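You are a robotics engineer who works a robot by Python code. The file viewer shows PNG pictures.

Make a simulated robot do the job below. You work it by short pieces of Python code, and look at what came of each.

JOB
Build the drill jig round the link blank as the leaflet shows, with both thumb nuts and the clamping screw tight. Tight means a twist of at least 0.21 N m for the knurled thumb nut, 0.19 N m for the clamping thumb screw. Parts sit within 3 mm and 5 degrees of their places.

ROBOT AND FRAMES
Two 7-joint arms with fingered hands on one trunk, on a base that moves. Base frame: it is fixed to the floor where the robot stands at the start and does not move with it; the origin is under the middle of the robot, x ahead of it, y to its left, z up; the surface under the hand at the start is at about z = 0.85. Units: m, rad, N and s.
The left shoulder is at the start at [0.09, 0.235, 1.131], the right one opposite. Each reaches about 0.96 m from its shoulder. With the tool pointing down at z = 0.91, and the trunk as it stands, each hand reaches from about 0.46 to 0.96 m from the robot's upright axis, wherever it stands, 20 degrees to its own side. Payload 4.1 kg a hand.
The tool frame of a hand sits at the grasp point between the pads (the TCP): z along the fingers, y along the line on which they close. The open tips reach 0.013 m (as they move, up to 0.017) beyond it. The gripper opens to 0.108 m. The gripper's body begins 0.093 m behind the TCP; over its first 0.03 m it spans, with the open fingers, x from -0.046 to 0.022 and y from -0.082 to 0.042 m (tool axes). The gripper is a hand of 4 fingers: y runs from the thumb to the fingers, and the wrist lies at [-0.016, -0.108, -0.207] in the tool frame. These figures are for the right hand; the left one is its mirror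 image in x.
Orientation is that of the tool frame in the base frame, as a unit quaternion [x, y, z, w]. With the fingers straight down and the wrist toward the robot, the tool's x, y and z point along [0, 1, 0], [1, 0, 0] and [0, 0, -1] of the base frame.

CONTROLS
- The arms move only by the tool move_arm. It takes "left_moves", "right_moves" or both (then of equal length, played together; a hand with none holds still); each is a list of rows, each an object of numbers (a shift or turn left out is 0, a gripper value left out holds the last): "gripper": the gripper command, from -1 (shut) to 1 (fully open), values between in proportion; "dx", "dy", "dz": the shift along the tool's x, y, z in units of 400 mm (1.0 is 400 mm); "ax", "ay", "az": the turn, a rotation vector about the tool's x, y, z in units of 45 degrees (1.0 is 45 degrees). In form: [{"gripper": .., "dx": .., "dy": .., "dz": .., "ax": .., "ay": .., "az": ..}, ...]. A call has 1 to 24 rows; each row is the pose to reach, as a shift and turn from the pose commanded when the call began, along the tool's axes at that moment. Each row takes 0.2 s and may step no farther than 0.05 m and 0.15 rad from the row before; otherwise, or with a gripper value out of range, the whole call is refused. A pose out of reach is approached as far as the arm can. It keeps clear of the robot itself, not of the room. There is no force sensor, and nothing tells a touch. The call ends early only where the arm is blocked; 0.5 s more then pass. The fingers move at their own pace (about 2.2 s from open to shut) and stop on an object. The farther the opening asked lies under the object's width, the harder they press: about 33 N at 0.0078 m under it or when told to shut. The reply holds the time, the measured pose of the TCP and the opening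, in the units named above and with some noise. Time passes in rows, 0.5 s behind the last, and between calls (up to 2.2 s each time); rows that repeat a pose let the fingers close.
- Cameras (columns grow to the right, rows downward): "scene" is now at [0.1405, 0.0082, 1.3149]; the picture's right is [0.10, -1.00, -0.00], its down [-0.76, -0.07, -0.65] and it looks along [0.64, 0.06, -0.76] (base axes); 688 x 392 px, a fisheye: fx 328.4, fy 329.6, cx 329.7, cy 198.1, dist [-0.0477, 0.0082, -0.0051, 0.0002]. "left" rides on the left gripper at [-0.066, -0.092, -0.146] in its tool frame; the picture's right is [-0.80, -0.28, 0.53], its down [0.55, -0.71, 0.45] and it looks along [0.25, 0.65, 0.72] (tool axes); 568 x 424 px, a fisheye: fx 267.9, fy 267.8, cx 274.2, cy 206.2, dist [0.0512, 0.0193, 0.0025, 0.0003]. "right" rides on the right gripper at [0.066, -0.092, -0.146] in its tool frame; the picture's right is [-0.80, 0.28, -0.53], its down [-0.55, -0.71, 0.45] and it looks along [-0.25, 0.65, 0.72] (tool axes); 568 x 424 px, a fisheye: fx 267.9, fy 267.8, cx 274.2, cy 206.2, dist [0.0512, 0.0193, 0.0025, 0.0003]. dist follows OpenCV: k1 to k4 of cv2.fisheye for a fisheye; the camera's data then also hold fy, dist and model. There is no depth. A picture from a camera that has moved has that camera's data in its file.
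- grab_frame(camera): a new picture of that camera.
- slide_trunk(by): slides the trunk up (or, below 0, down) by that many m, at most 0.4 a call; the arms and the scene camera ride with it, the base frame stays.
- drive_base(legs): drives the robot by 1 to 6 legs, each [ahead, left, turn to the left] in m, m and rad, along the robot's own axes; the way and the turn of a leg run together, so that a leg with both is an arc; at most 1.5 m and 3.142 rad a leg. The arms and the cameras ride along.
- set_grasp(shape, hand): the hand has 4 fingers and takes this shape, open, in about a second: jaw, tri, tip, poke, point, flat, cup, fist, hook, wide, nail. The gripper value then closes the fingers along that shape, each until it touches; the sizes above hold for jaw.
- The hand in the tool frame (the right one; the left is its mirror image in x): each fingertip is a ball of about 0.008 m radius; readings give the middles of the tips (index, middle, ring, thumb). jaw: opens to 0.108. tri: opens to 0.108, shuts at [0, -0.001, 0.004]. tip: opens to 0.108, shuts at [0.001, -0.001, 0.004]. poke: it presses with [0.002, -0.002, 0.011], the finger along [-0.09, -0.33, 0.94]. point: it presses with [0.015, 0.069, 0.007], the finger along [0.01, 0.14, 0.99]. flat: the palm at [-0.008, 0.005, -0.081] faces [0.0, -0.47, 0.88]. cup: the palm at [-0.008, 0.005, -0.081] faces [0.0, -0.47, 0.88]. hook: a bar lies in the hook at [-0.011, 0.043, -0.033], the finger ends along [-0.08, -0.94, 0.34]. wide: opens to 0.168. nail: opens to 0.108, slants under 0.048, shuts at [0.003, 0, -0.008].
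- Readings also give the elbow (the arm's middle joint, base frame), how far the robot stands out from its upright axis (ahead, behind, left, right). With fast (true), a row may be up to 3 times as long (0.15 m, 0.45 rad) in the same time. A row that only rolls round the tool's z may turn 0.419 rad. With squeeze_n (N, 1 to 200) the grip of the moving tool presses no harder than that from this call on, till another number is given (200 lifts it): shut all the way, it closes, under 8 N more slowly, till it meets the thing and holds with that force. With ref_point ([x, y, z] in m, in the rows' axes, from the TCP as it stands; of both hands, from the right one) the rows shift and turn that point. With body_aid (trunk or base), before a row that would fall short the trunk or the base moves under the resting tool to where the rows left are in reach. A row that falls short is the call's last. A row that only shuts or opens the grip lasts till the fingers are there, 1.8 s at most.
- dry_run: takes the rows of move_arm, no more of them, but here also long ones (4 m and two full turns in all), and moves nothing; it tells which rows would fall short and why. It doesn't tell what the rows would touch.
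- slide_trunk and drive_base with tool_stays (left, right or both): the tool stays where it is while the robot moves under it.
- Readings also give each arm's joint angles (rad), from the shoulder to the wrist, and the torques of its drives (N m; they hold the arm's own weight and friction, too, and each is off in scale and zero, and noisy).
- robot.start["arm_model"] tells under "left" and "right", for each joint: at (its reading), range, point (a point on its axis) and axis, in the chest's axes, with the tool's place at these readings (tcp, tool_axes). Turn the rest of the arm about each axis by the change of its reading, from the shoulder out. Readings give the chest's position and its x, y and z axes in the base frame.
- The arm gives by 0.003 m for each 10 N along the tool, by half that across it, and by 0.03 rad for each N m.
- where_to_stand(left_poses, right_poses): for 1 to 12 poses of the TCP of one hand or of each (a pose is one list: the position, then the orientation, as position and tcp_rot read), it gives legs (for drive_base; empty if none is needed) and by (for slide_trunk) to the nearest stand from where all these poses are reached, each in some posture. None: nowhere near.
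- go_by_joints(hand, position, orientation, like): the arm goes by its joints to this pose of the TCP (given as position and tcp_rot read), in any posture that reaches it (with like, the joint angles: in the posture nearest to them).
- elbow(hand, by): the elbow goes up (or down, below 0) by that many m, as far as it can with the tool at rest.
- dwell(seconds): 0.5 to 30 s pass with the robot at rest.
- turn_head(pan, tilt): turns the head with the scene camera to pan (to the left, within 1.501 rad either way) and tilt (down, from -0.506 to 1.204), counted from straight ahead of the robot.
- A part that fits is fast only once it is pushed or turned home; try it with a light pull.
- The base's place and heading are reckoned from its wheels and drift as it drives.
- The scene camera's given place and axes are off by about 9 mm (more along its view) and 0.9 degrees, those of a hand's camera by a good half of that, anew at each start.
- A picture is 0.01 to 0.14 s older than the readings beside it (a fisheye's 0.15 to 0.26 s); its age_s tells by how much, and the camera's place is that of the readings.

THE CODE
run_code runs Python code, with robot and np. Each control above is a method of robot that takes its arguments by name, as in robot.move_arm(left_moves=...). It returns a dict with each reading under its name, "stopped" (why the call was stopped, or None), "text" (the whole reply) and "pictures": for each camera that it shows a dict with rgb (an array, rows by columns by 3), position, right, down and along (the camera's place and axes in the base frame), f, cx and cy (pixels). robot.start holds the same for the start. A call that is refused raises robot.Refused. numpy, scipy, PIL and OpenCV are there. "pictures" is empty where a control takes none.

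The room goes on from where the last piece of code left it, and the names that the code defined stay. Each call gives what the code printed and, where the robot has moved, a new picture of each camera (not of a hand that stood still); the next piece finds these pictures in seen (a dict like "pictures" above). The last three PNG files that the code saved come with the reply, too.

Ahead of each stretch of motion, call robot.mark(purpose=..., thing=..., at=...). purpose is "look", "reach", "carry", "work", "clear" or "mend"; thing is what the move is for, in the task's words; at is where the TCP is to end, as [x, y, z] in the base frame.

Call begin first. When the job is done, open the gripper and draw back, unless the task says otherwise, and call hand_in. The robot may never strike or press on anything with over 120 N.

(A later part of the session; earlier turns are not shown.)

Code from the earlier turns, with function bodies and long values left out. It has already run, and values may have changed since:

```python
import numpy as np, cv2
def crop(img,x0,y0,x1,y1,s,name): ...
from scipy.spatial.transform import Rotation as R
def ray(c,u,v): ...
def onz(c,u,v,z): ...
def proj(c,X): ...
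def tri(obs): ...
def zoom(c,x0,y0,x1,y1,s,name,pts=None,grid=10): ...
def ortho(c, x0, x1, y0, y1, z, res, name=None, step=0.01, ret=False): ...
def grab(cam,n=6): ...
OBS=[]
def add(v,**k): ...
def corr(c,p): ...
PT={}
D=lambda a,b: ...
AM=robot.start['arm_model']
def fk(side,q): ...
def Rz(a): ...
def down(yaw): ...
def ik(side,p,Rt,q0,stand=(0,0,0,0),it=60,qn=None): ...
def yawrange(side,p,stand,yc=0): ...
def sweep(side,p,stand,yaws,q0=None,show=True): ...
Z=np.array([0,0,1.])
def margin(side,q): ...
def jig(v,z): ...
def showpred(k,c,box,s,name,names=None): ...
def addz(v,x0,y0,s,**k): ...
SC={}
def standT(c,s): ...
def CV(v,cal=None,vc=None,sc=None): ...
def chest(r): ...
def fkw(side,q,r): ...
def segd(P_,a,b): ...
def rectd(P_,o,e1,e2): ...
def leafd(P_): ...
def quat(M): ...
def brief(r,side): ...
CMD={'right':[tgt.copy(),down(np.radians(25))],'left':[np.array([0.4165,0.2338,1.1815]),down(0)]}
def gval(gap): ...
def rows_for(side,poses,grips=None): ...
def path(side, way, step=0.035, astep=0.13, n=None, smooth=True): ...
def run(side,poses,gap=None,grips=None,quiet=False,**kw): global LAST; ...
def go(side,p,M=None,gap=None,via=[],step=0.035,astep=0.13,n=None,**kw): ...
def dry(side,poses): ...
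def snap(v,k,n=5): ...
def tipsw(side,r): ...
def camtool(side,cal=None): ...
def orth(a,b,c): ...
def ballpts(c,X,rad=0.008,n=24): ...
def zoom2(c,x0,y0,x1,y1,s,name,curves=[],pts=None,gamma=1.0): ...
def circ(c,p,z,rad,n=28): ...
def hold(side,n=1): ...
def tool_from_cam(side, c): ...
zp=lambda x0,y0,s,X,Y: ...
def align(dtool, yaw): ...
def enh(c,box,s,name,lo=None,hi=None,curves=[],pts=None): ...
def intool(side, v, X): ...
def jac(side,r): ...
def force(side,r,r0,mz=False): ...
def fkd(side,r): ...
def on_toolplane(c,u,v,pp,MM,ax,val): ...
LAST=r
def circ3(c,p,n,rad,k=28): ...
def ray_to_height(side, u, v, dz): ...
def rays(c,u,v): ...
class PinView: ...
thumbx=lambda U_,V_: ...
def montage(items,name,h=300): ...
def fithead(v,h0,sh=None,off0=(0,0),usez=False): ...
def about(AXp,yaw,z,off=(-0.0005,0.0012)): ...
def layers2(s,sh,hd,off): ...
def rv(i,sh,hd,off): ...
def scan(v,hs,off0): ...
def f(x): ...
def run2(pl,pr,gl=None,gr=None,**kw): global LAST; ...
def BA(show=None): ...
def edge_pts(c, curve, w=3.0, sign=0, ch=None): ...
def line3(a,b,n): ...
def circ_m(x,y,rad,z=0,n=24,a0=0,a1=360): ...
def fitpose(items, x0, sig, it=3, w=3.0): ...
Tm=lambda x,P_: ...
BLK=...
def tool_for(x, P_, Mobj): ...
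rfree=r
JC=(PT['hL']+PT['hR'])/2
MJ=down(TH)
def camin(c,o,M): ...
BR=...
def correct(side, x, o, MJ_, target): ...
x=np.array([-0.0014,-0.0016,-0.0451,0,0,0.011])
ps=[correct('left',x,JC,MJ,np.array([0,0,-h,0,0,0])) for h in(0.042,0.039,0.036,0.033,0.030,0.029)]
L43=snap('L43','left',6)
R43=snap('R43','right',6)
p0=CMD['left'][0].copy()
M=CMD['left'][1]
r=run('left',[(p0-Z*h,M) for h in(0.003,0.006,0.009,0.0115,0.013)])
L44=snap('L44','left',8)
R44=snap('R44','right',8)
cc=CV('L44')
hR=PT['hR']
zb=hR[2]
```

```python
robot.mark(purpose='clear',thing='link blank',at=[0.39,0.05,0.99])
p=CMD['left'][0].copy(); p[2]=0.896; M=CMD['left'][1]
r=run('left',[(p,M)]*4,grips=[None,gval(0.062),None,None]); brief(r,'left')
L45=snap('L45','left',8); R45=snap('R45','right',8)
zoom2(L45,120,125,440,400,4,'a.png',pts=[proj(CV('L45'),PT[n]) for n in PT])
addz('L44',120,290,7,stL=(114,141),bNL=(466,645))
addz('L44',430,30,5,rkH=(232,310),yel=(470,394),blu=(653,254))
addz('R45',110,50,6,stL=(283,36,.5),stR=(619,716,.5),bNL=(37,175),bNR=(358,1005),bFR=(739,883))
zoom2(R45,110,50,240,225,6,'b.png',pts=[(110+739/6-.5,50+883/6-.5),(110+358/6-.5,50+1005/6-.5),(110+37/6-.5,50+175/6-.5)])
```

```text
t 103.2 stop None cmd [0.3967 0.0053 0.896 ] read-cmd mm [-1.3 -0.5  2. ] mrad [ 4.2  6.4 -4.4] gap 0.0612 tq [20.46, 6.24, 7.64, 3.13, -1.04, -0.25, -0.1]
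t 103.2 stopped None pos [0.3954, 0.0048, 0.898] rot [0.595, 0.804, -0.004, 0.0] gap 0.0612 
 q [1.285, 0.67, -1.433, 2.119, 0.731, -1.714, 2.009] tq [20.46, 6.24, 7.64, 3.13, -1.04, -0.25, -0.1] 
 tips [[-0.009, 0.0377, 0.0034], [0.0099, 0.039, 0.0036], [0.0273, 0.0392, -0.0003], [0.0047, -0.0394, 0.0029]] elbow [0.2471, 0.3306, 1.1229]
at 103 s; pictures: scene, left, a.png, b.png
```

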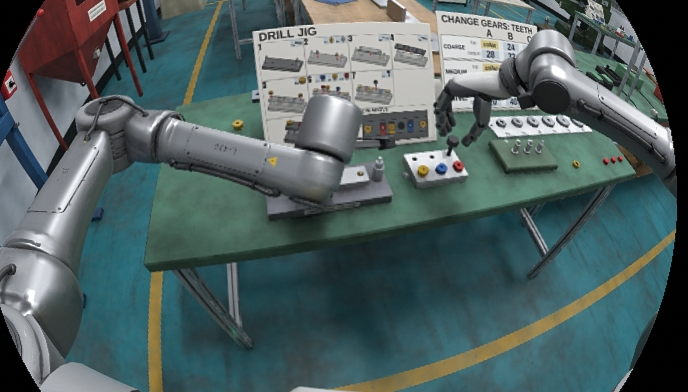

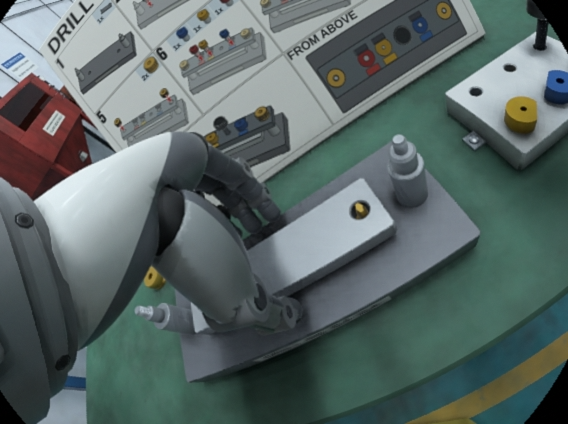

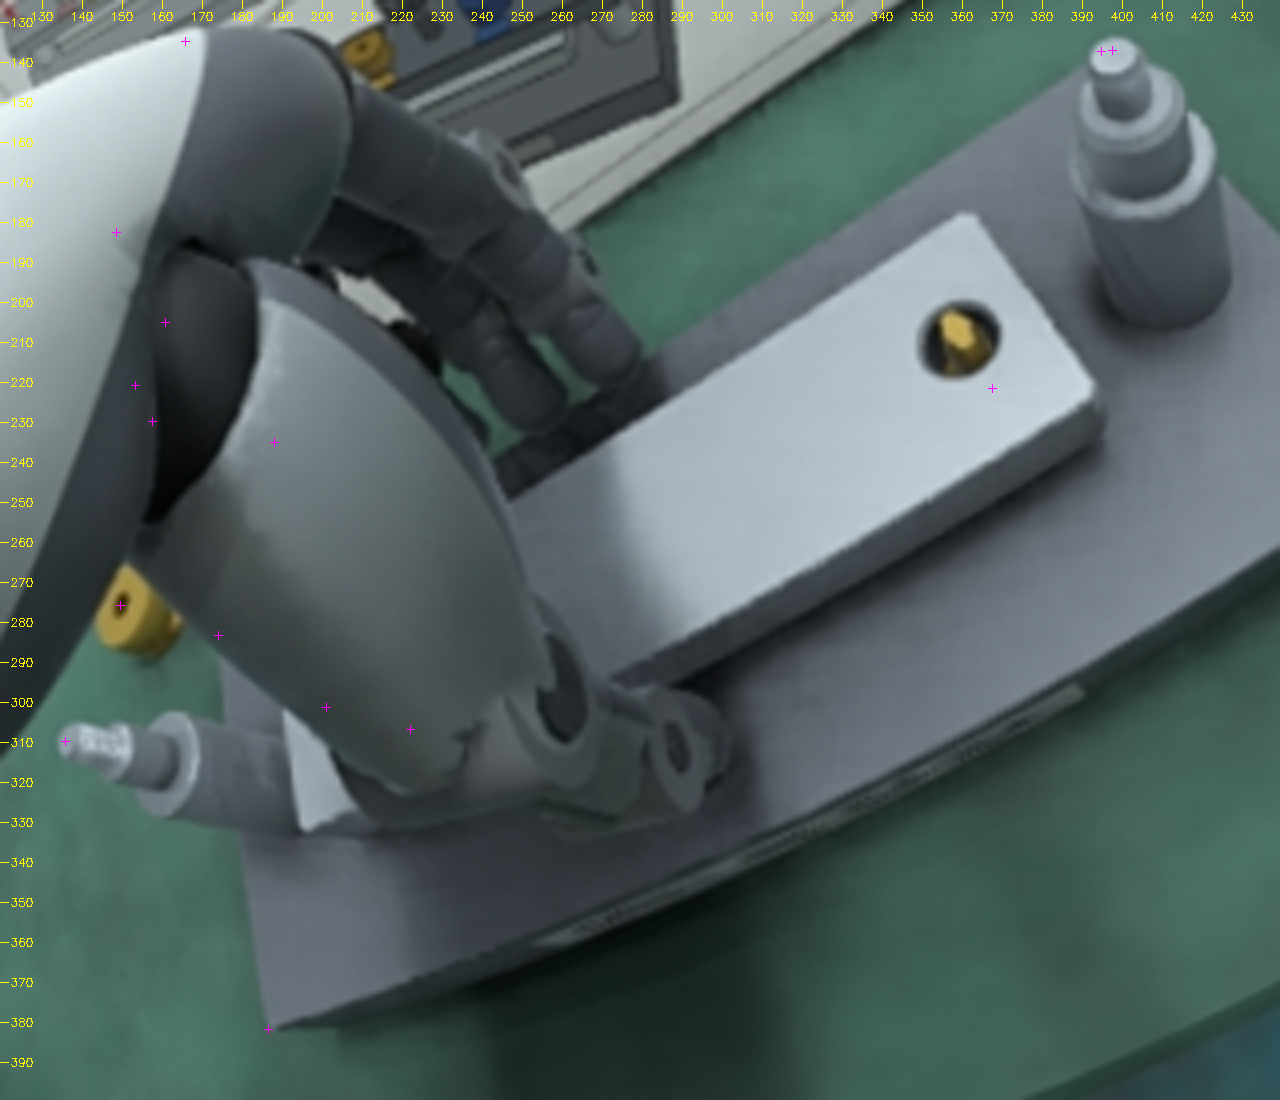

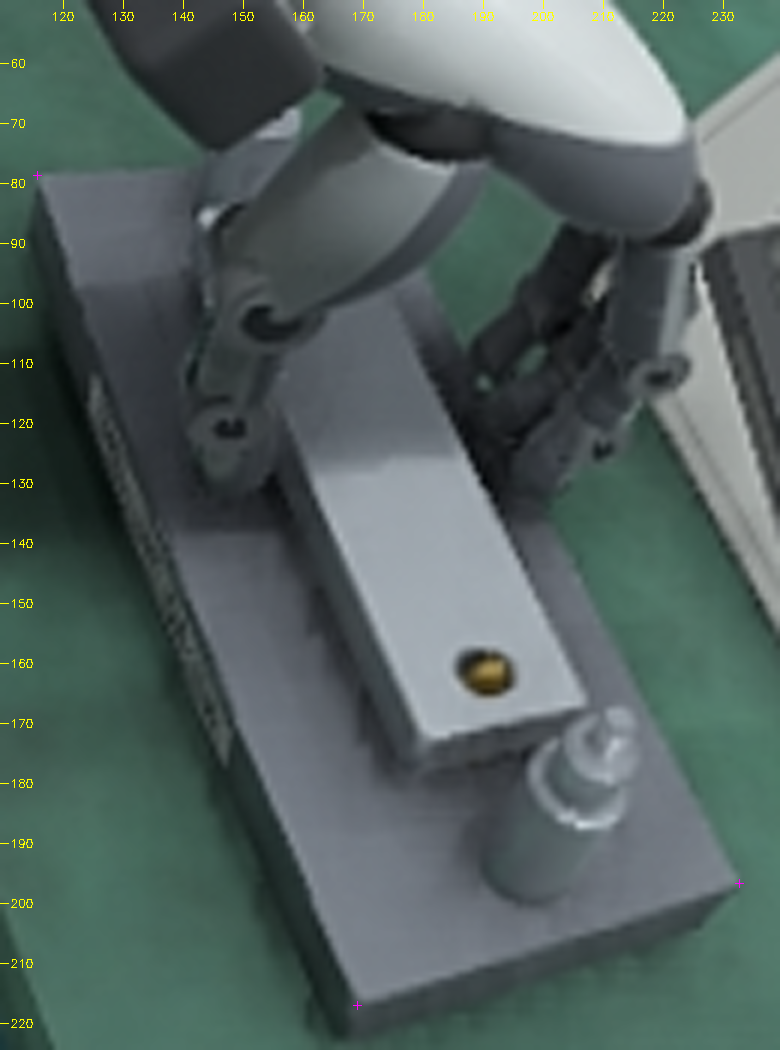

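```python
OBS[:]=[o for o in OBS if not(o[0]=='R45' and o[1]=='stL')]
addz('L45',120,125,4,stR=(1114,56),stL=(68,742),bNL=(269,1028),nutN=(121,604,.6))
BA(['hL','hR','stL','stR'])
JC=(PT['hL']+PT['hR'])/2; dl=PT['hL']-PT['hR']; TH=np.arctan2(-dl[0],dl[1]); MJ=down(TH)
x,sd,rms=fitpose([(camin(CV('L45'),JC,MJ),L45,BLK[:5]),(camin(CV('R45'),JC,MJ),R45,BR)],np.array([0,0,-0.02,0,0,0]),np.array([.004,.004,.004,.02,.02,.03]),4); print(x*1000,sd*1000,rms)
# bush plate
e=PT['bpFL']-PT['bpFR']; yb=np.arctan2(-e[0],e[1]); print('plate',np.linalg.norm(e),np.degrees(yb),np.linalg.norm(PT['bpFL']-PT['bpNL']))
Vb=e/np.linalg.norm(e); Ub=np.cross(Vb,Z); BC=(PT['bpFL']+PT['bpFR'])/2-Ub*0.0255; print(BC,[(n,np.round((PT[n]-BC)@Vb*1000,1),np.round((PT[n]-BC)@Ub*1000,1)) for n in['bpL','bpRed','bpYel','bpScr','bpNL']])
print('leaflet top u,v',(PT['lfTL']-BC)@Ub,(PT['lfTL']-BC)@Vb,PT['lfTL'][2]-0.849)
for side in['left']:
    m=AM[side]; T=np.array(m['tool_axes']).T
    for i in range(3,7): print(i,T.T@(np.array(m['point'][i])-m['tcp']),T.T@np.array(m['axis'][i]))
S45=snap('S45','scene',6); zoom2(S45,90,80,400,230,4,'a.png',pts=list(proj(CV('S45'),fkw('left',r['left_joint angles'],r)[2])))
```

```text
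rms 0.5107526338772679
scene [14.1 -6.2  8.1 -9.7  0.2 -2.4] [1.4 1.5 1.2 2.2 1.9 1.5]
right [ 0.1 -0.2 -7.1 -2.7 -6.2 -5.3] [0.6 0.6 0.9 1.3 1.3 1.2]
left [ 1.5  2.2  0.  -3.   5.9 -0.3] [0.6 0.6 0.9 1.6 1.3 1.3]
stand 1 [-0.6  2.1  1. ]
hL [0.3732 0.0687 0.8725] [0.6 0.6 0.9]
hR [ 0.4122 -0.0607  0.8724] [0.6 0.5 0.9]
stL [0.362  0.1042 0.9318] [0.6 0.6 0.9]
stR [ 0.4227 -0.0961  0.9316] [0.5 0.5 0.9]
[  0.7532   0.1172 -21.5856   1.8032   7.817    3.7556] [0.0732 0.179  0.1753 4.7    2.3979 2.8584] 0.31255761710319874
plate 0.2438185341501771 14.745908142188616 0.0508012275125213
[0.7702 0.1446 0.8603] [('bpL', np.float64(104.3), np.float64(0.2)), ('bpRed', np.float64(49.9), np.float64(0.5)), ('bpYel', np.float64(17.8), np.float64(-0.0)), ('bpScr', np.float64(-19.2), np.float64(0.4)), ('bpNL', np.float64(121.2), np.float64(-25.3))]
leaflet top u,v -0.13475326460254655 0.08398570476939798 0.2615637698318547
3 [ 0.2416 -0.2583  0.0045] [-0.3965  0.4105  0.8212]
4 [ 0.1674 -0.2057 -0.0577] [ 0.8238 -0.2356  0.5156]
5 [ 0.0162 -0.1082 -0.2069] [-0.5177 -0.6833  0.5149]
6 [ 0.0162 -0.0751 -0.163 ] [-0.     -0.6018 -0.7986]
at 103 s; pictures: a.png
```

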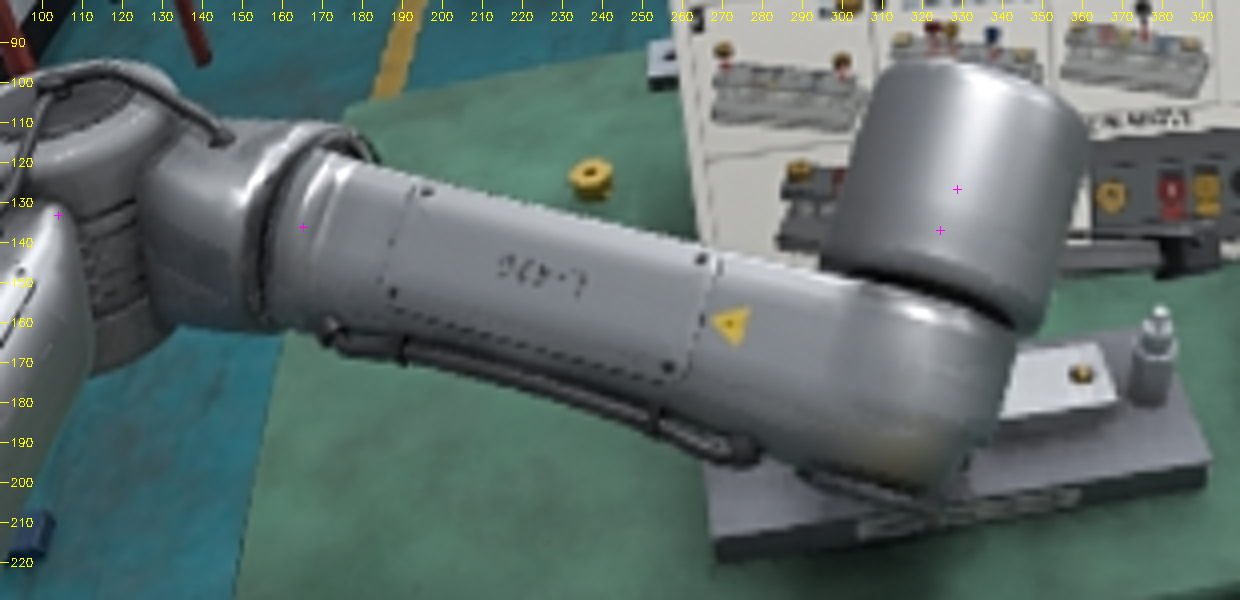

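```python
U=np.array([np.cos(TH),np.sin(TH),0]);V=np.array([-np.sin(TH),np.cos(TH),0])
print('table corners',onz(CV('S1'),153,134,0.849),onz(CV('S2'),176,107,0.849),onz(CV('S2'),145,264,0.849),'far edge',[( (onz(CV('L1'),*u,0.849)-BC)@Ub,(onz(CV('L1'),*u,0.849)-BC)@Vb) for u in[(347,212),(368,185),(403,148)]])
def leafd(P_):
    P_=np.atleast_2d(P_); return rectd(P_,PT['lfBL'],PT['lfBR']-PT['lfBL'],PT['lfTL']-PT['lfBL'])
def body(side,q,cp,Rc):
    x,Rm,pts,axs=fk(side,q); x=Rc@x+cp; Rm=Rc@Rm; pts=pts@Rc.T+cp; axs=axs@Rc.T
    s=1 if side=='right' else -1
    w=pts[5]; a5=axs[4]; e=pts[4]+a5*((w-pts[4])@a5); a6=(e-w)/np.linalg.norm(e-w)
    B=[(np.linspace(w-a6*0.02,w+a6*0.085,6),0.046,'wrist'),(np.linspace(e,pts[4],8),0.042,'forearm'),(np.linspace(pts[4],pts[3],3),0.06,'elbow'),
       (np.linspace(w,x+Rm@[-0.012*s,-0.01,-0.10],5),0.045,'palm'),(np.array([x+Rm@[0.066*s,-0.092,-0.146]]),0.028,'cam'),
       (np.array([x+Rm@[0,y,z] for y,z in[(0.055,-0.03),(0.045,0),(-0.05,0),(-0.05,-0.04)]]),0.02,'fingers')]
    return B
def clear(side,q,cp,Rc):
    return sorted([(round(float(leafd(p).min()-rad),3),n) for p,rad,n in body(side,q,cp,Rc)])
def tilt(yaw,lean=0,pitch=0):
    # lean>0: wrist toward the tool's +x ; pitch>0: wrist toward the tool's +y
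    return down(np.radians(yaw))@R.from_rotvec([np.radians(pitch),-np.radians(lean),0]).as_matrix()
print(tilt(0,10,0)@[0,0,-1],tilt(0,0,10)@[0,0,-1])
st3=(-0.06,-0.04,0,0.05); cp3=np.array([-0.055,-0.04,1.168])
qlow=np.array([0.75,0.98,-0.72,1.85,0.7,-1.35,0.98])
for name,p,yaw,lean in[('poke',PT['bpL'],y,l) for y in(-20,-40,-60) for l in(0,15)]+[('grasp%.2f'%d,BC+Vb*d,14.7,5) for d in(0.14,0.16,0.18,0.2,0.22)]:
    p=p.copy(); p[2]=0.868
    q,e,pts=ik('left',p,tilt(yaw,lean),qlow,st3)
    print(name,yaw,lean,np.round(q,2),'%.4f'%e,pts[3],clear('left',q,cp3,np.eye(3))[:2])
```

```text
table corners [0.7014 0.5093 0.849 ] [0.7    0.5106 0.849 ] [0.1749 0.3471 0.849 ] far edge [(np.float64(0.039865887625913074), np.float64(0.07541971118890152)), (np.float64(0.04791254554410051), np.float64(0.010222591633412118)), (np.float64(0.04720205011441292), np.float64(-0.0927634613763537))]
[0.     0.1736 0.9848] [0.1736 0.     0.9848]
poke -20 0 [ 0.97  0.82 -0.87  1.36  1.04 -0.99  0.32] 0.0000 [0.3244 0.4116 1.0603] [(0.0, 'wrist'), (0.02, 'forearm')]
poke -20 15 [ 0.97  0.8  -0.75  1.2   1.35 -0.99  0.14] 0.0000 [0.3272 0.4063 1.0579] [(0.041, 'wrist'), (0.064, 'forearm')]
poke -40 0 [ 1.03  0.81 -0.84  1.21  1.38 -1.   -0.24] 0.0000 [0.3359 0.4028 1.0749] [(0.022, 'wrist'), (0.045, 'forearm')]
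poke -40 15 [ 1.09  0.69 -0.69  0.85  1.6  -1.19 -0.46] 0.0000 [0.362  0.3611 1.0802] [(0.079, 'wrist'), (0.094, 'forearm')]
poke -60 0 [ 1.1   0.72 -0.77  0.94  1.61 -1.18 -0.8 ] 0.0000 [0.3607 0.3677 1.0872] [(0.056, 'wrist'), (0.074, 'forearm')]
poke -60 15 [ 1.36  0.47 -0.58  0.15  1.58 -1.47 -1.13] 0.0249 [0.4092 0.2552 1.1476] [(0.069, 'forearm'), (0.085, 'elbow')]
grasp0.14 14.7 5 [ 0.89  0.82 -0.83  1.45  0.69 -1.18  1.04] 0.0000 [0.3086 0.4193 1.0383] [(0.0, 'wrist'), (0.016, 'forearm')]
grasp0.16 14.7 5 [ 0.87  0.86 -0.82  1.46  0.71 -1.16  1.01] 0.0000 [0.3    0.4305 1.0396] [(0.018, 'wrist'), (0.034, 'forearm')]
grasp0.18 14.7 5 [ 0.85  0.89 -0.8   1.47  0.73 -1.15  0.99] 0.0000 [0.2913 0.4411 1.0411] [(0.036, 'wrist'), (0.053, 'forearm')]
grasp0.20 14.7 5 [ 0.83  0.92 -0.78  1.47  0.75 -1.13  0.96] 0.0000 [0.2827 0.4511 1.043 ] [(0.054, 'wrist'), (0.071, 'forearm')]
grasp0.22 14.7 5 [ 0.81  0.94 -0.76  1.47  0.77 -1.12  0.94] 0.0000 [0.2741 0.4604 1.045 ] [(0.072, 'wrist'), (0.089, 'forearm')]
at 103 s; pictures: none, as the robot has not moved
```

```python
c=grab('scene',4); zoom(c,0,0,688,392,2,'s.png',grid=50)
c=grab('left',3); zoom(c,0,0,568,424,2,'l.png',grid=50)
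c=grab('right',3); zoom(c,0,0,568,424,2,'r.png',grid=50)
print(SC, LAST['text'][:3000])
```

```text
{1: array([-0.0006,  0.0021,  0.001 ])} time_s: 103.2
left_position: [0.3954, 0.0048, 0.898]
left_tcp_rot: [0.595, 0.804, -0.004, 0.0]
left_finger_gap: 0.0612
left_shape: jaw
left_fingertips: [[-0.009, 0.0377, 0.0034], [0.0099, 0.039, 0.0036], [0.0273, 0.0392, -0.0003], [0.0047, -0.0394, 0.0029]]
left_joint angles: [1.285, 0.67, -1.433, 2.119, 0.731, -1.714, 2.009]
left_joint torques: [20.46, 6.24, 7.64, 3.13, -1.04, -0.25, -0.1]
left_elbow: [0.2471, 0.3306, 1.1229]
right_position: [0.4105, -0.2269, 1.02]
right_tcp_rot: [0.328, 0.945, 0.001, -0.001]
right_finger_gap: 0.0249
right_shape: jaw
right_fingertips: [[0.0095, 0.0209, 0.0034], [-0.0092, 0.0208, 0.0043], [-0.0271, 0.0216, 0.0004], [-0.001, -0.021, 0.0047]]
right_joint angles: [1.264, 1.276, -1.108, 2.131, 1.496, -0.935, 0.279]
right_joint torques: [17.02, 7.62, 9.73, 0.06, -1.18, 1.08, 0.04]
right_elbow: [0.1242, -0.5756, 1.2188]
left joints allow a turn about the tool's z of: [1.571, -1.047]
trunk travel left (down, up): [-0.675, 0.265]
robot x, y, heading: [-0.199, -0.0413, -0.003]
stands out: [0.675, 0.289, 0.434, 0.61]
chest position: [-0.1944, -0.0404, 1.1701]
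chest axes: [[1.0, 0.0002, -0.0043], [-0.0002, 1.0, 0.0009], [0.0043, -0.0009, 1.0]]
head pan, tilt: [0.096, 0.864]
at 103 s; pictures: s.png, l.png, r.png
```

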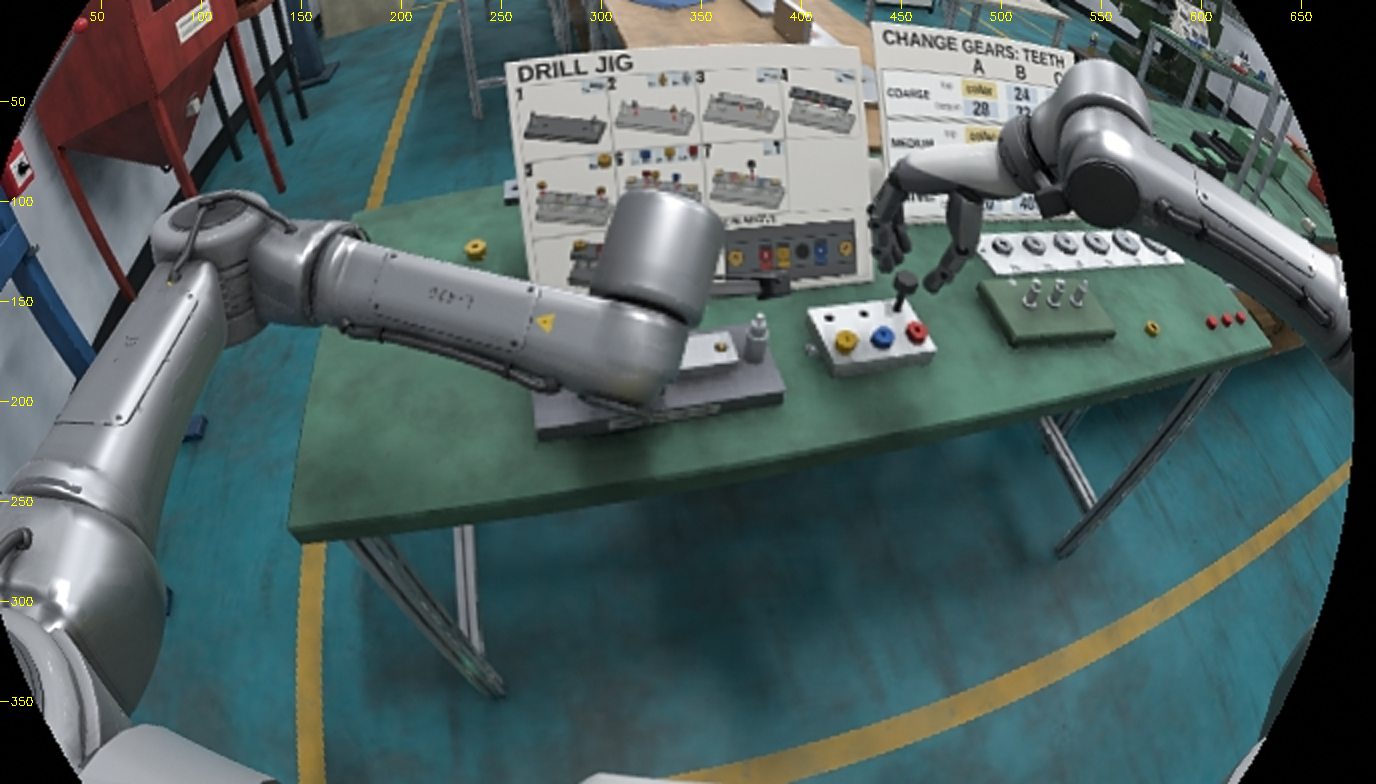

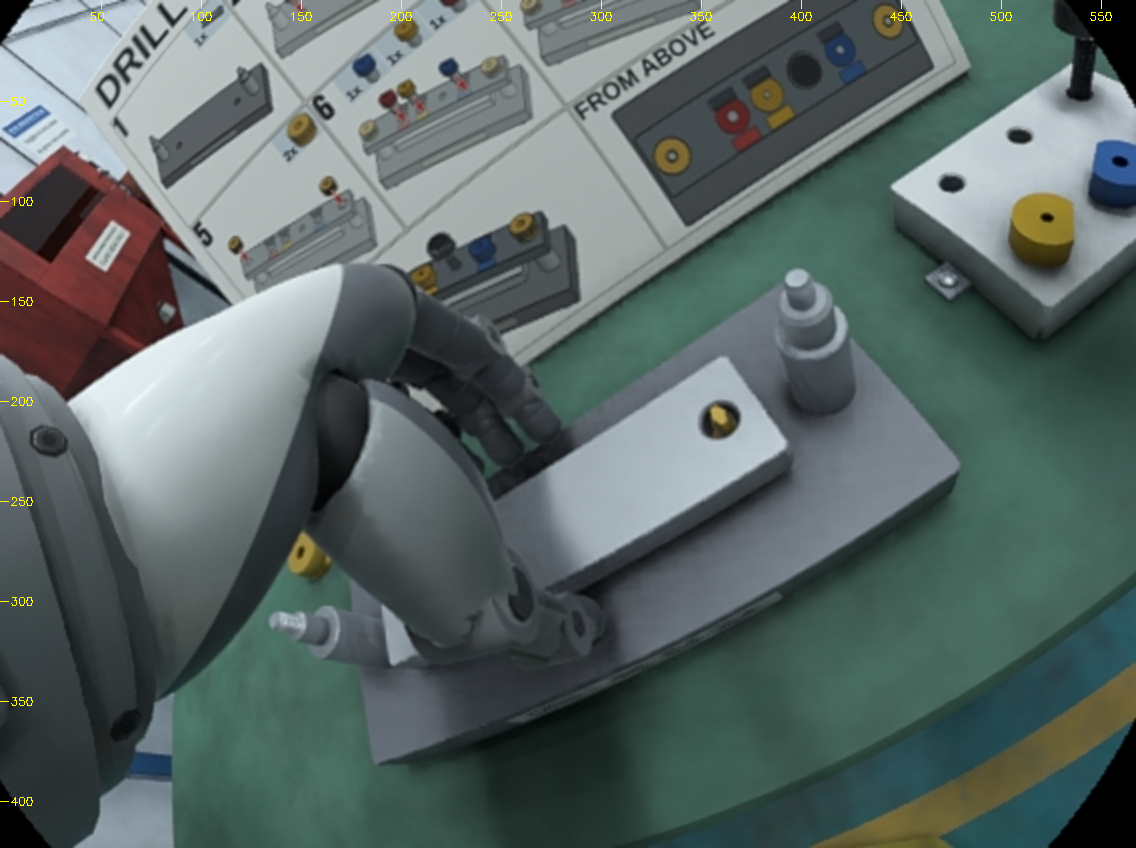

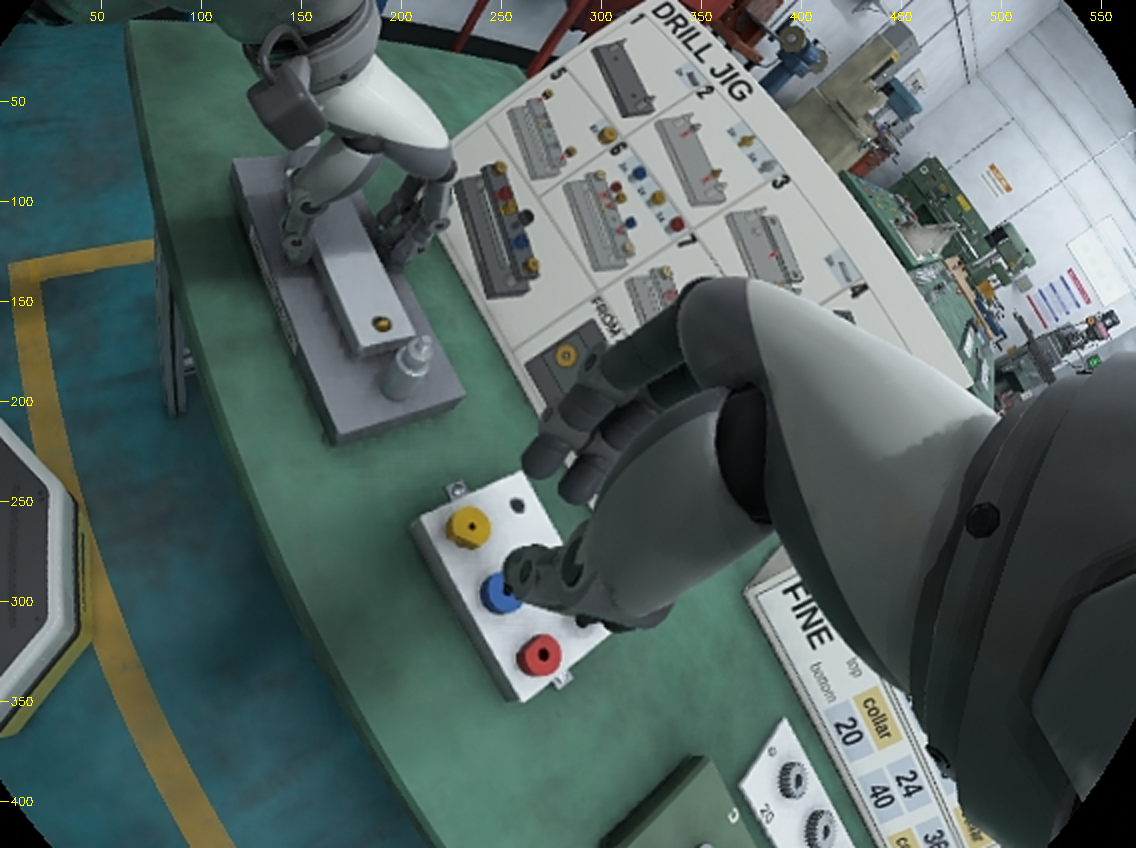

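```python
def chk(side,poses,stand,q0=None,show=True):
    q=np.array(LAST[side+'_joint angles'] if q0 is None else q0); out=[]
    cp=np.array([stand[0],stand[1],1.1181+stand[3]])+Rz(stand[2])@[0.005,0,0]
    for p,M in poses:
        q,e,pts=ik(side,p,M,q,stand,it=25); cl=clear(side,q,cp,Rz(stand[2]))
        if show: print(np.round(p,3),'err %.4f'%e,cl[:2],np.round(q,2))
    return q
Mp=tilt(-40,12)
way=[(np.array([0.3967,0.0053,0.965]),CMD['left'][1]),(np.array([0.42,0.19,0.99]),tilt(-10,5)),(np.array([0.55,0.32,0.97]),Mp)]
ps=path('left',way,step=0.04)
q=chk('left',ps,(-0.199,-0.041,0,0.05))
dry('left',ps)
tipP=np.array([-0.002,-0.002,0.003])
hov=PT['bpL']+[0,0,0.025]-Mp@tipP
ps2=[(p,Mp) for p in np.linspace([0.69,0.32,0.97],hov,4)]+[(hov+[0,0,-0.02]+Vb*t,Mp) for t in(0,0.1,0.2)]+[(BC+Vb*0.205+[0,0,0.004],tilt(14.7,5))]
q=chk('left',ps2,(-0.059,-0.041,0,0.05),q)
print(AM['left']['range'])
```

```text
[0.397 0.005 0.916] err 0.0000 [(0.072, 'fingers'), (0.145, 'palm')] [ 1.38  0.71 -1.49  2.13  0.81 -1.66  2.06]
[0.397 0.005 0.953] err 0.0000 [(0.09, 'fingers'), (0.164, 'palm')] [ 1.51  0.74 -1.52  2.16  0.92 -1.62  2.08]
[0.4   0.03  0.968] err 0.0000 [(0.09, 'fingers'), (0.162, 'palm')] [ 1.53  0.84 -1.54  2.21  0.92 -1.53  2.01]
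[0.404 0.066 0.973] err 0.0000 [(0.08, 'fingers'), (0.15, 'palm')] [ 1.5   0.97 -1.53  2.25  0.88 -1.41  1.87]
[0.409 0.102 0.978] err 0.0000 [(0.07, 'fingers'), (0.138, 'palm')] [ 1.45  1.09 -1.5   2.26  0.86 -1.29  1.71]
[0.413 0.138 0.983] err 0.0000 [(0.061, 'fingers'), (0.128, 'palm')] [ 1.39  1.2  -1.45  2.26  0.88 -1.16  1.54]
[0.418 0.175 0.988] err 0.0000 [(0.055, 'fingers'), (0.125, 'palm')] [ 1.34  1.31 -1.41  2.24  0.95 -1.03  1.34]
[0.435 0.205 0.988] err 0.0000 [(0.047, 'fingers'), (0.116, 'palm')] [ 1.31  1.35 -1.37  2.15  1.07 -0.9   1.1 ]
[0.461 0.231 0.984] err 0.0000 [(0.041, 'fingers'), (0.102, 'palm')] [ 1.3   1.35 -1.35  2.01  1.27 -0.8   0.8 ]
[0.487 0.257 0.98 ] err 0.0000 [(0.046, 'fingers'), (0.097, 'palm')] [ 1.29  1.33 -1.31  1.84  1.53 -0.77  0.45]
[0.512 0.282 0.976] err 0.0000 [(0.063, 'fingers'), (0.102, 'palm')] [ 1.25  1.26 -1.22  1.63  1.76 -0.84  0.09]
[0.538 0.308 0.972] err 0.0000 [(0.086, 'fingers'), (0.116, 'palm')] [ 1.21  1.17 -1.09  1.37  1.91 -1.   -0.23]
[0.55 0.32 0.97] err 0.0000 [(0.098, 'fingers'), (0.125, 'palm')] [ 1.18  1.1  -0.99  1.23  1.91 -1.11 -0.35]
every row is in reach
left fingertips at the last pose, as now bent (base frame): [[0.571, 0.288, 0.969], [0.584, 0.301, 0.965], [0.595, 0.315, 0.966], [0.521, 0.347, 0.968]]
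[0.69 0.32 0.97] err 0.0000 [(0.136, 'cam'), (0.141, 'palm')] [ 1.15  1.09 -0.93  1.24  1.87 -1.13 -0.34]
[0.709 0.295 0.943] err 0.0000 [(0.109, 'cam'), (0.115, 'wrist')] [ 1.14  0.99 -0.91  1.17  1.81 -1.12 -0.34]
[0.728 0.271 0.915] err 0.0000 [(0.086, 'wrist'), (0.092, 'cam')] [ 1.13  0.89 -0.89  1.08  1.75 -1.11 -0.36]
[0.747 0.246 0.888] err 0.0000 [(0.067, 'wrist'), (0.084, 'cam')] [ 1.14  0.78 -0.87  0.95  1.7  -1.1  -0.4 ]
[0.747 0.246 0.868] err 0.0000 [(0.068, 'wrist'), (0.087, 'forearm')] [ 1.11  0.75 -0.83  0.92  1.67 -1.1  -0.43]
[0.722 0.343 0.868] err 0.0000 [(0.153, 'wrist'), (0.171, 'cam')] [ 1.06  0.85 -0.74  0.85  1.72 -1.19 -0.6 ]
[0.696 0.44  0.868] err 0.0000 [(0.253, 'wrist'), (0.254, 'elbow')] [ 1.11  0.85 -0.64  0.52  1.73 -1.34 -0.9 ]
[0.718 0.343 0.864] err 0.0000 [(0.064, 'wrist'), (0.08, 'forearm')] [ 0.88  0.98 -0.91  1.48  0.8  -1.06  1.03]
[[-1.15192, 2.96706], [-0.40143, 2.56563], [-2.56563, 2.56563], [0.03491, 2.51327], [-2.86234, 2.86234], [-2.00713, 2.00713], [-3.00197, 3.00197]]
at 103 s; pictures: scene
```

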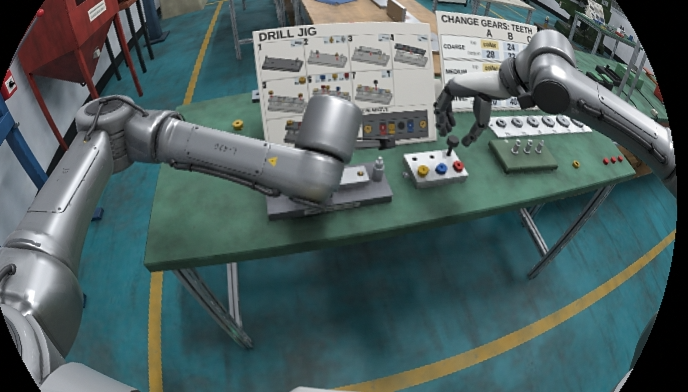

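```python
robot.mark(purpose='clear',thing='link blank',at=[0.397,0.005,0.965])
Mp=tilt(-35,12)
way=[(np.array([0.3967,0.0053,0.965]),CMD['left'][1]),(np.array([0.415,0.19,0.99]),tilt(-8,5)),(np.array([0.55,0.32,0.97]),Mp)]
ps=path('left',way,step=0.04)
r=run('left',ps[:2])
robot.mark(purpose='reach',thing='bush plate',at=[0.746,0.246,0.885])
r=run('left',ps[2:])
```

```text
t 104.2 stop None cmd [0.3967 0.0053 0.9534] read-cmd mm [ 0.4 -0.4  1.9] mrad [ 3.   4.8 -2.8] gap 0.0612 tq [20.85, 6.25, 7.12, 2.21, -1.02, -0.26, -0.1]
t 107.2 stop None cmd [0.55 0.32 0.97] read-cmd mm [-0.8  0.3  1.7] mrad [-0.7 -1.9 -0. ] gap 0.0612 tq [21.82, 11.54, 7.8, 2.04, -0.03, 0.92, -0.07]
at 107 s; pictures: scene, left
```

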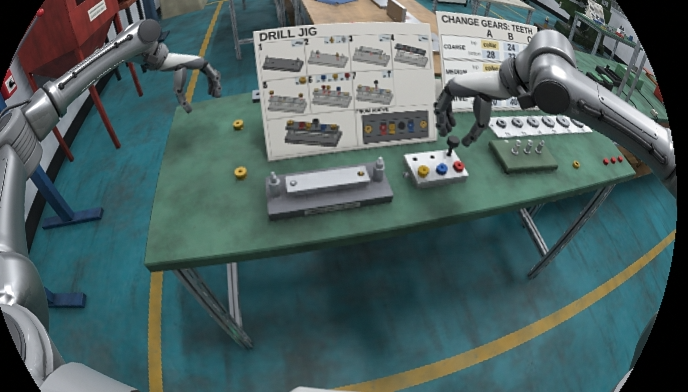

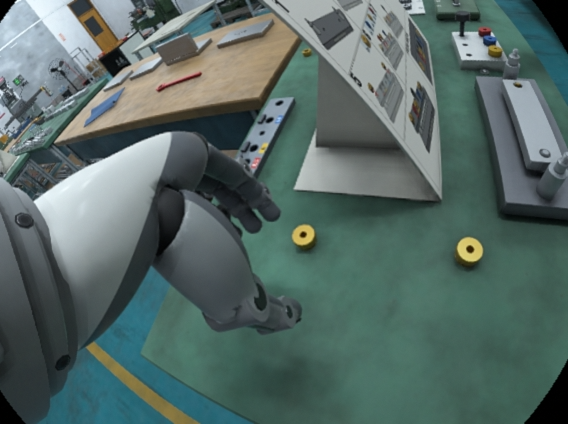

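```python
c=snap('L46','left',5); s=snap('S46','scene',5)
names=['bpL','bpRed','bpYel','bpScr','nutF','nutN','lfBL','stL','stR','scr']
zoom2(c,200,60,480,290,4,'l.png',pts=[proj(CV('L46'),PT[n]) for n in names])
R2stand=[LAST['robot x, y, heading'],]
r=robot.set_grasp(shape='poke',hand='left'); LAST=r; brief(r,'left')
before={s_:np.array(r[s_+'_position']) for s_ in('left','right')}; b0=np.mean([x['robot x, y, heading'] for x in c['reads']],0)
r=robot.drive_base(legs=[[0.15,0,0]]); LAST=r; print(r['text'])
```

```text
t 108.8 stopped None pos [0.548, 0.3184, 0.9716] rot [0.882, 0.459, -0.092, 0.048] gap 0.0 
 q [1.204, 1.162, -1.073, 1.346, 1.894, -0.997, -0.208] tq [22.33, 11.02, 8.05, 1.43, -0.01, 0.72, -0.14] 
 tips [[-0.0023, 0.0061, 0.005], [0.0097, -0.0048, -0.0451], [0.0277, -0.0076, -0.0523], [-0.007, -0.0009, -0.0434]] elbow [0.1479, 0.4786, 1.1855]
Traceback (most recent call last):
  File "code97", line 7, in <module>
    before={s_:np.array(r[s_+'_position']) for s_ in('left','right')}; b0=np.mean([x['robot x, y, heading'] for x in c['reads']],0)
                                                                                   ~^^^^^^^^^^^^^^^^^^^^^^^
KeyError: 'robot x, y, heading'
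at 109 s; pictures: scene, left, l.png
```

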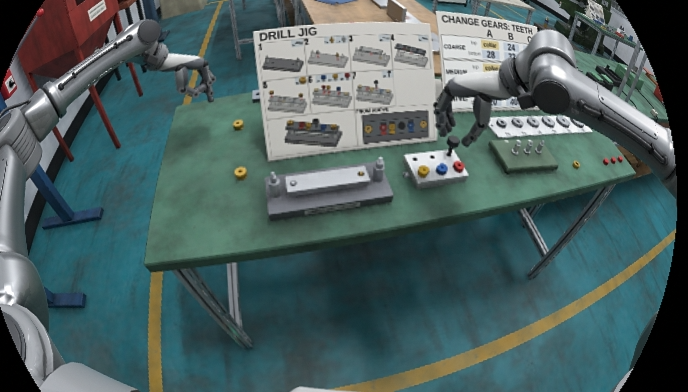

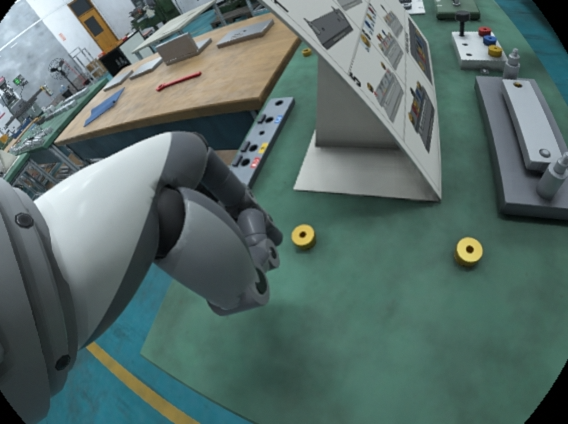

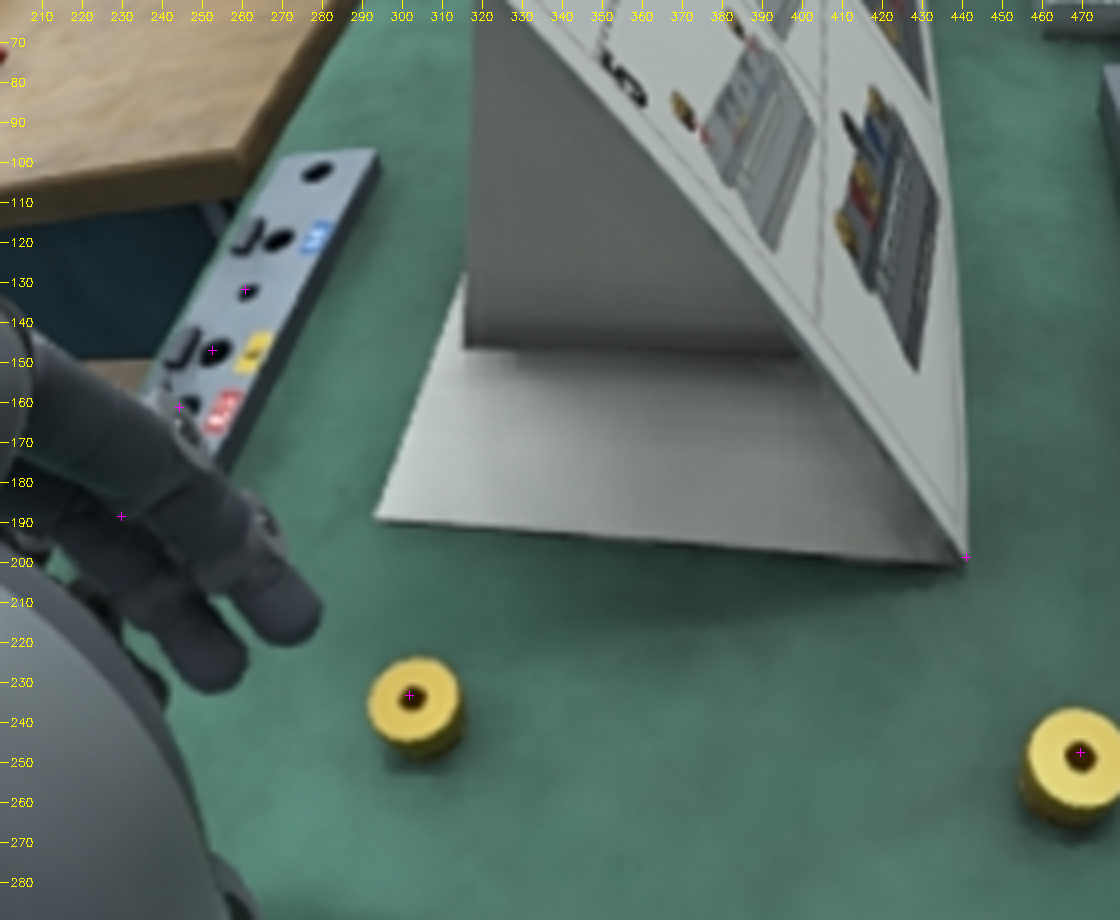

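```python
print(list(LAST.keys()))
addz('L46',200,60,4,nutF=(412,698),nutN=(1080,757),bpYel=(215,353,0.5),bpScr=(249,292,0.5))
r0=LAST
r=robot.drive_base(legs=[[0.15,0,0]]); LAST=r; print(r['text'])
```

```text
['stopped', 'text', 'time_s', 'left_position', 'left_tcp_rot', 'left_finger_gap', 'left_shape', 'left_fingertips', 'left_joint angles', 'left_joint torques', 'left_elbow', 'right_position', 'right_tcp_rot', 'right_finger_gap', 'right_shape', 'right_fingertips', 'right_joint angles', 'right_joint torques', 'right_elbow', 'trunk travel left (down, up)', 'robot x, y, heading', 'stands out', 'chest position', 'chest axes', 'head pan, tilt', 'pictures']
time_s: 110.8
left_position: [0.6994, 0.3224, 0.9698]
left_tcp_rot: [0.882, 0.46, -0.093, 0.049]
left_finger_gap: 0.0
left_shape: poke
left_fingertips: [[-0.0027, 0.0002, 0.003], [0.0099, -0.004, -0.0509], [0.0268, -0.0083, -0.0599], [-0.0058, -0.0032, -0.0431]]
left_joint angles: [1.204, 1.161, -1.073, 1.344, 1.894, -0.997, -0.209]
left_joint torques: [22.74, 12.3, 8.02, 1.73, -0.1, 0.88, -0.06]
left_elbow: [0.2984, 0.4846, 1.1845]
right_position: [0.5633, -0.2242, 1.0198]
right_tcp_rot: [0.326, 0.945, 0.0, -0.001]
right_finger_gap: 0.0249
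right_shape: jaw
right_fingertips: [[0.0095, 0.0209, 0.0034], [-0.0092, 0.0208, 0.0043], [-0.0271, 0.0216, 0.0004], [-0.001, -0.021, 0.0047]]
right_joint angles: [1.26, 1.274, -1.103, 2.129, 1.496, -0.937, 0.279]
right_joint torques: [17.4, 8.42, 10.28, 0.27, -1.2, 1.1, 0.08]
right_elbow: [0.2743, -0.5778, 1.2177]
trunk travel left (down, up): [-0.677, 0.263]
robot x, y, heading: [-0.0493, -0.0391, 0.002]
stands out: [0.818, 0.289, 0.588, 0.609]
chest position: [-0.0411, -0.038, 1.1705]
chest axes: [[1.0, 0.0034, -0.0056], [-0.0034, 1.0, -0.0004], [0.0056, 0.0004, 1.0]]
head pan, tilt: [0.096, 0.864]
at 111 s; pictures: scene, right, left
```

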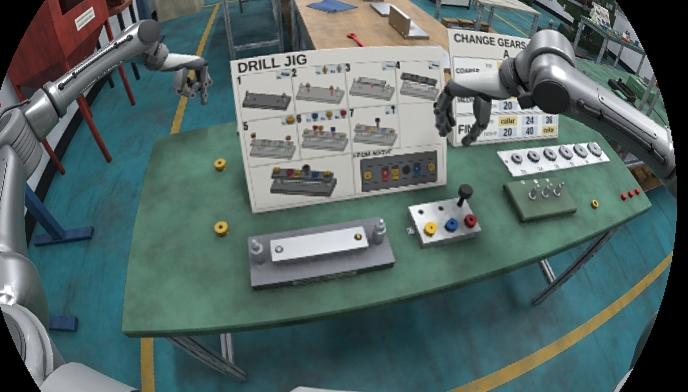

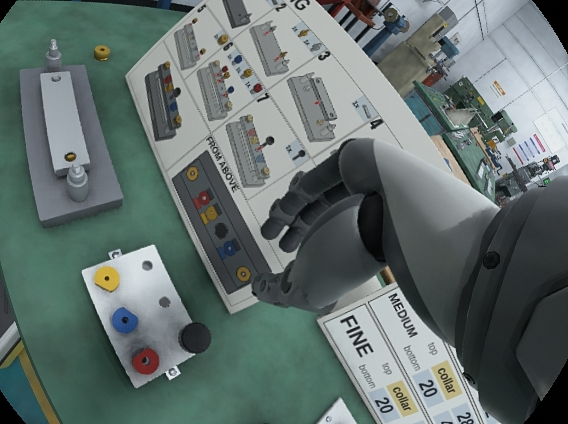

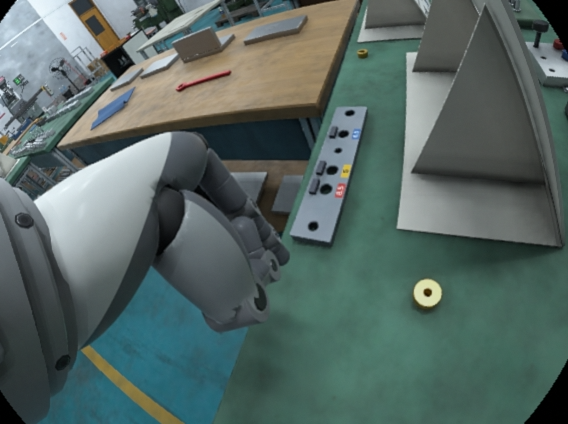

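```python
CUR=3; SC[2]=np.zeros(3)
def after_drive(d):
    Q=Rz(d[2])
    for s_ in CMD:
        b=np.array([d[3],d[4],0]); CMD[s_]=[Q@(CMD[s_][0]-b)+b+[d[0],d[1],0],Q@CMD[s_][1]]
after_drive([0.1503,0.002,0.002,-0.199,-0.041])
print(CMD)
c=snap('L47','left',6); s=snap('S47','scene',6); rr=snap('R47','right',6)
print(tool_from_cam('left',c),tool_from_cam('right',rr))
names=['bpL','bpRed','bpYel','bpScr','nutF','bpNL','bpFL','bpFR','lfBL']
zoom2(c,270,90,450,320,5,'l.png',pts=[proj(CV('L47'),PT[n]) for n in names])
names=['nutF','nutN','stL','stR','bFL','bFR','bNL','bNR','yel','blu','red','scr','rkFL','rkNL','rkNR']
zoom2(s,205,150,495,300,4,'s.png',pts=[proj(CV('S47'),PT[n]) for n in names])
zoom2(rr,10,30,230,400,3,'r.png',pts=[proj(CV('R47'),PT[n]) for n in names])
```

```text
{'right': [array([ 0.5607, -0.2218,  1.02  ]), array([[-0.7892,  0.6141,  0.    ],
       [ 0.6141,  0.7892,  0.    ],
       [ 0.    ,  0.    , -1.    ]])], 'left': [array([0.6996, 0.3235, 0.97  ]), array([[ 0.5594,  0.8203, -0.1189],
       [ 0.8024, -0.5719, -0.1705],
       [-0.2079, -0.    , -0.9781]])]}
(array([0.7004, 0.3237, 0.9699]), array([[ 0.5608,  0.8194, -0.1187],
       [ 0.8017, -0.5733, -0.1694],
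       [-0.2068, -0.0002, -0.9784]])) (array([ 0.5619, -0.2239,  1.0207]), array([[-0.7878,  0.6159, -0.0046],
       [ 0.6159,  0.7878,  0.0012],
       [ 0.0044, -0.0018, -1.    ]]))
at 111 s; pictures: l.png, s.png, r.png
```

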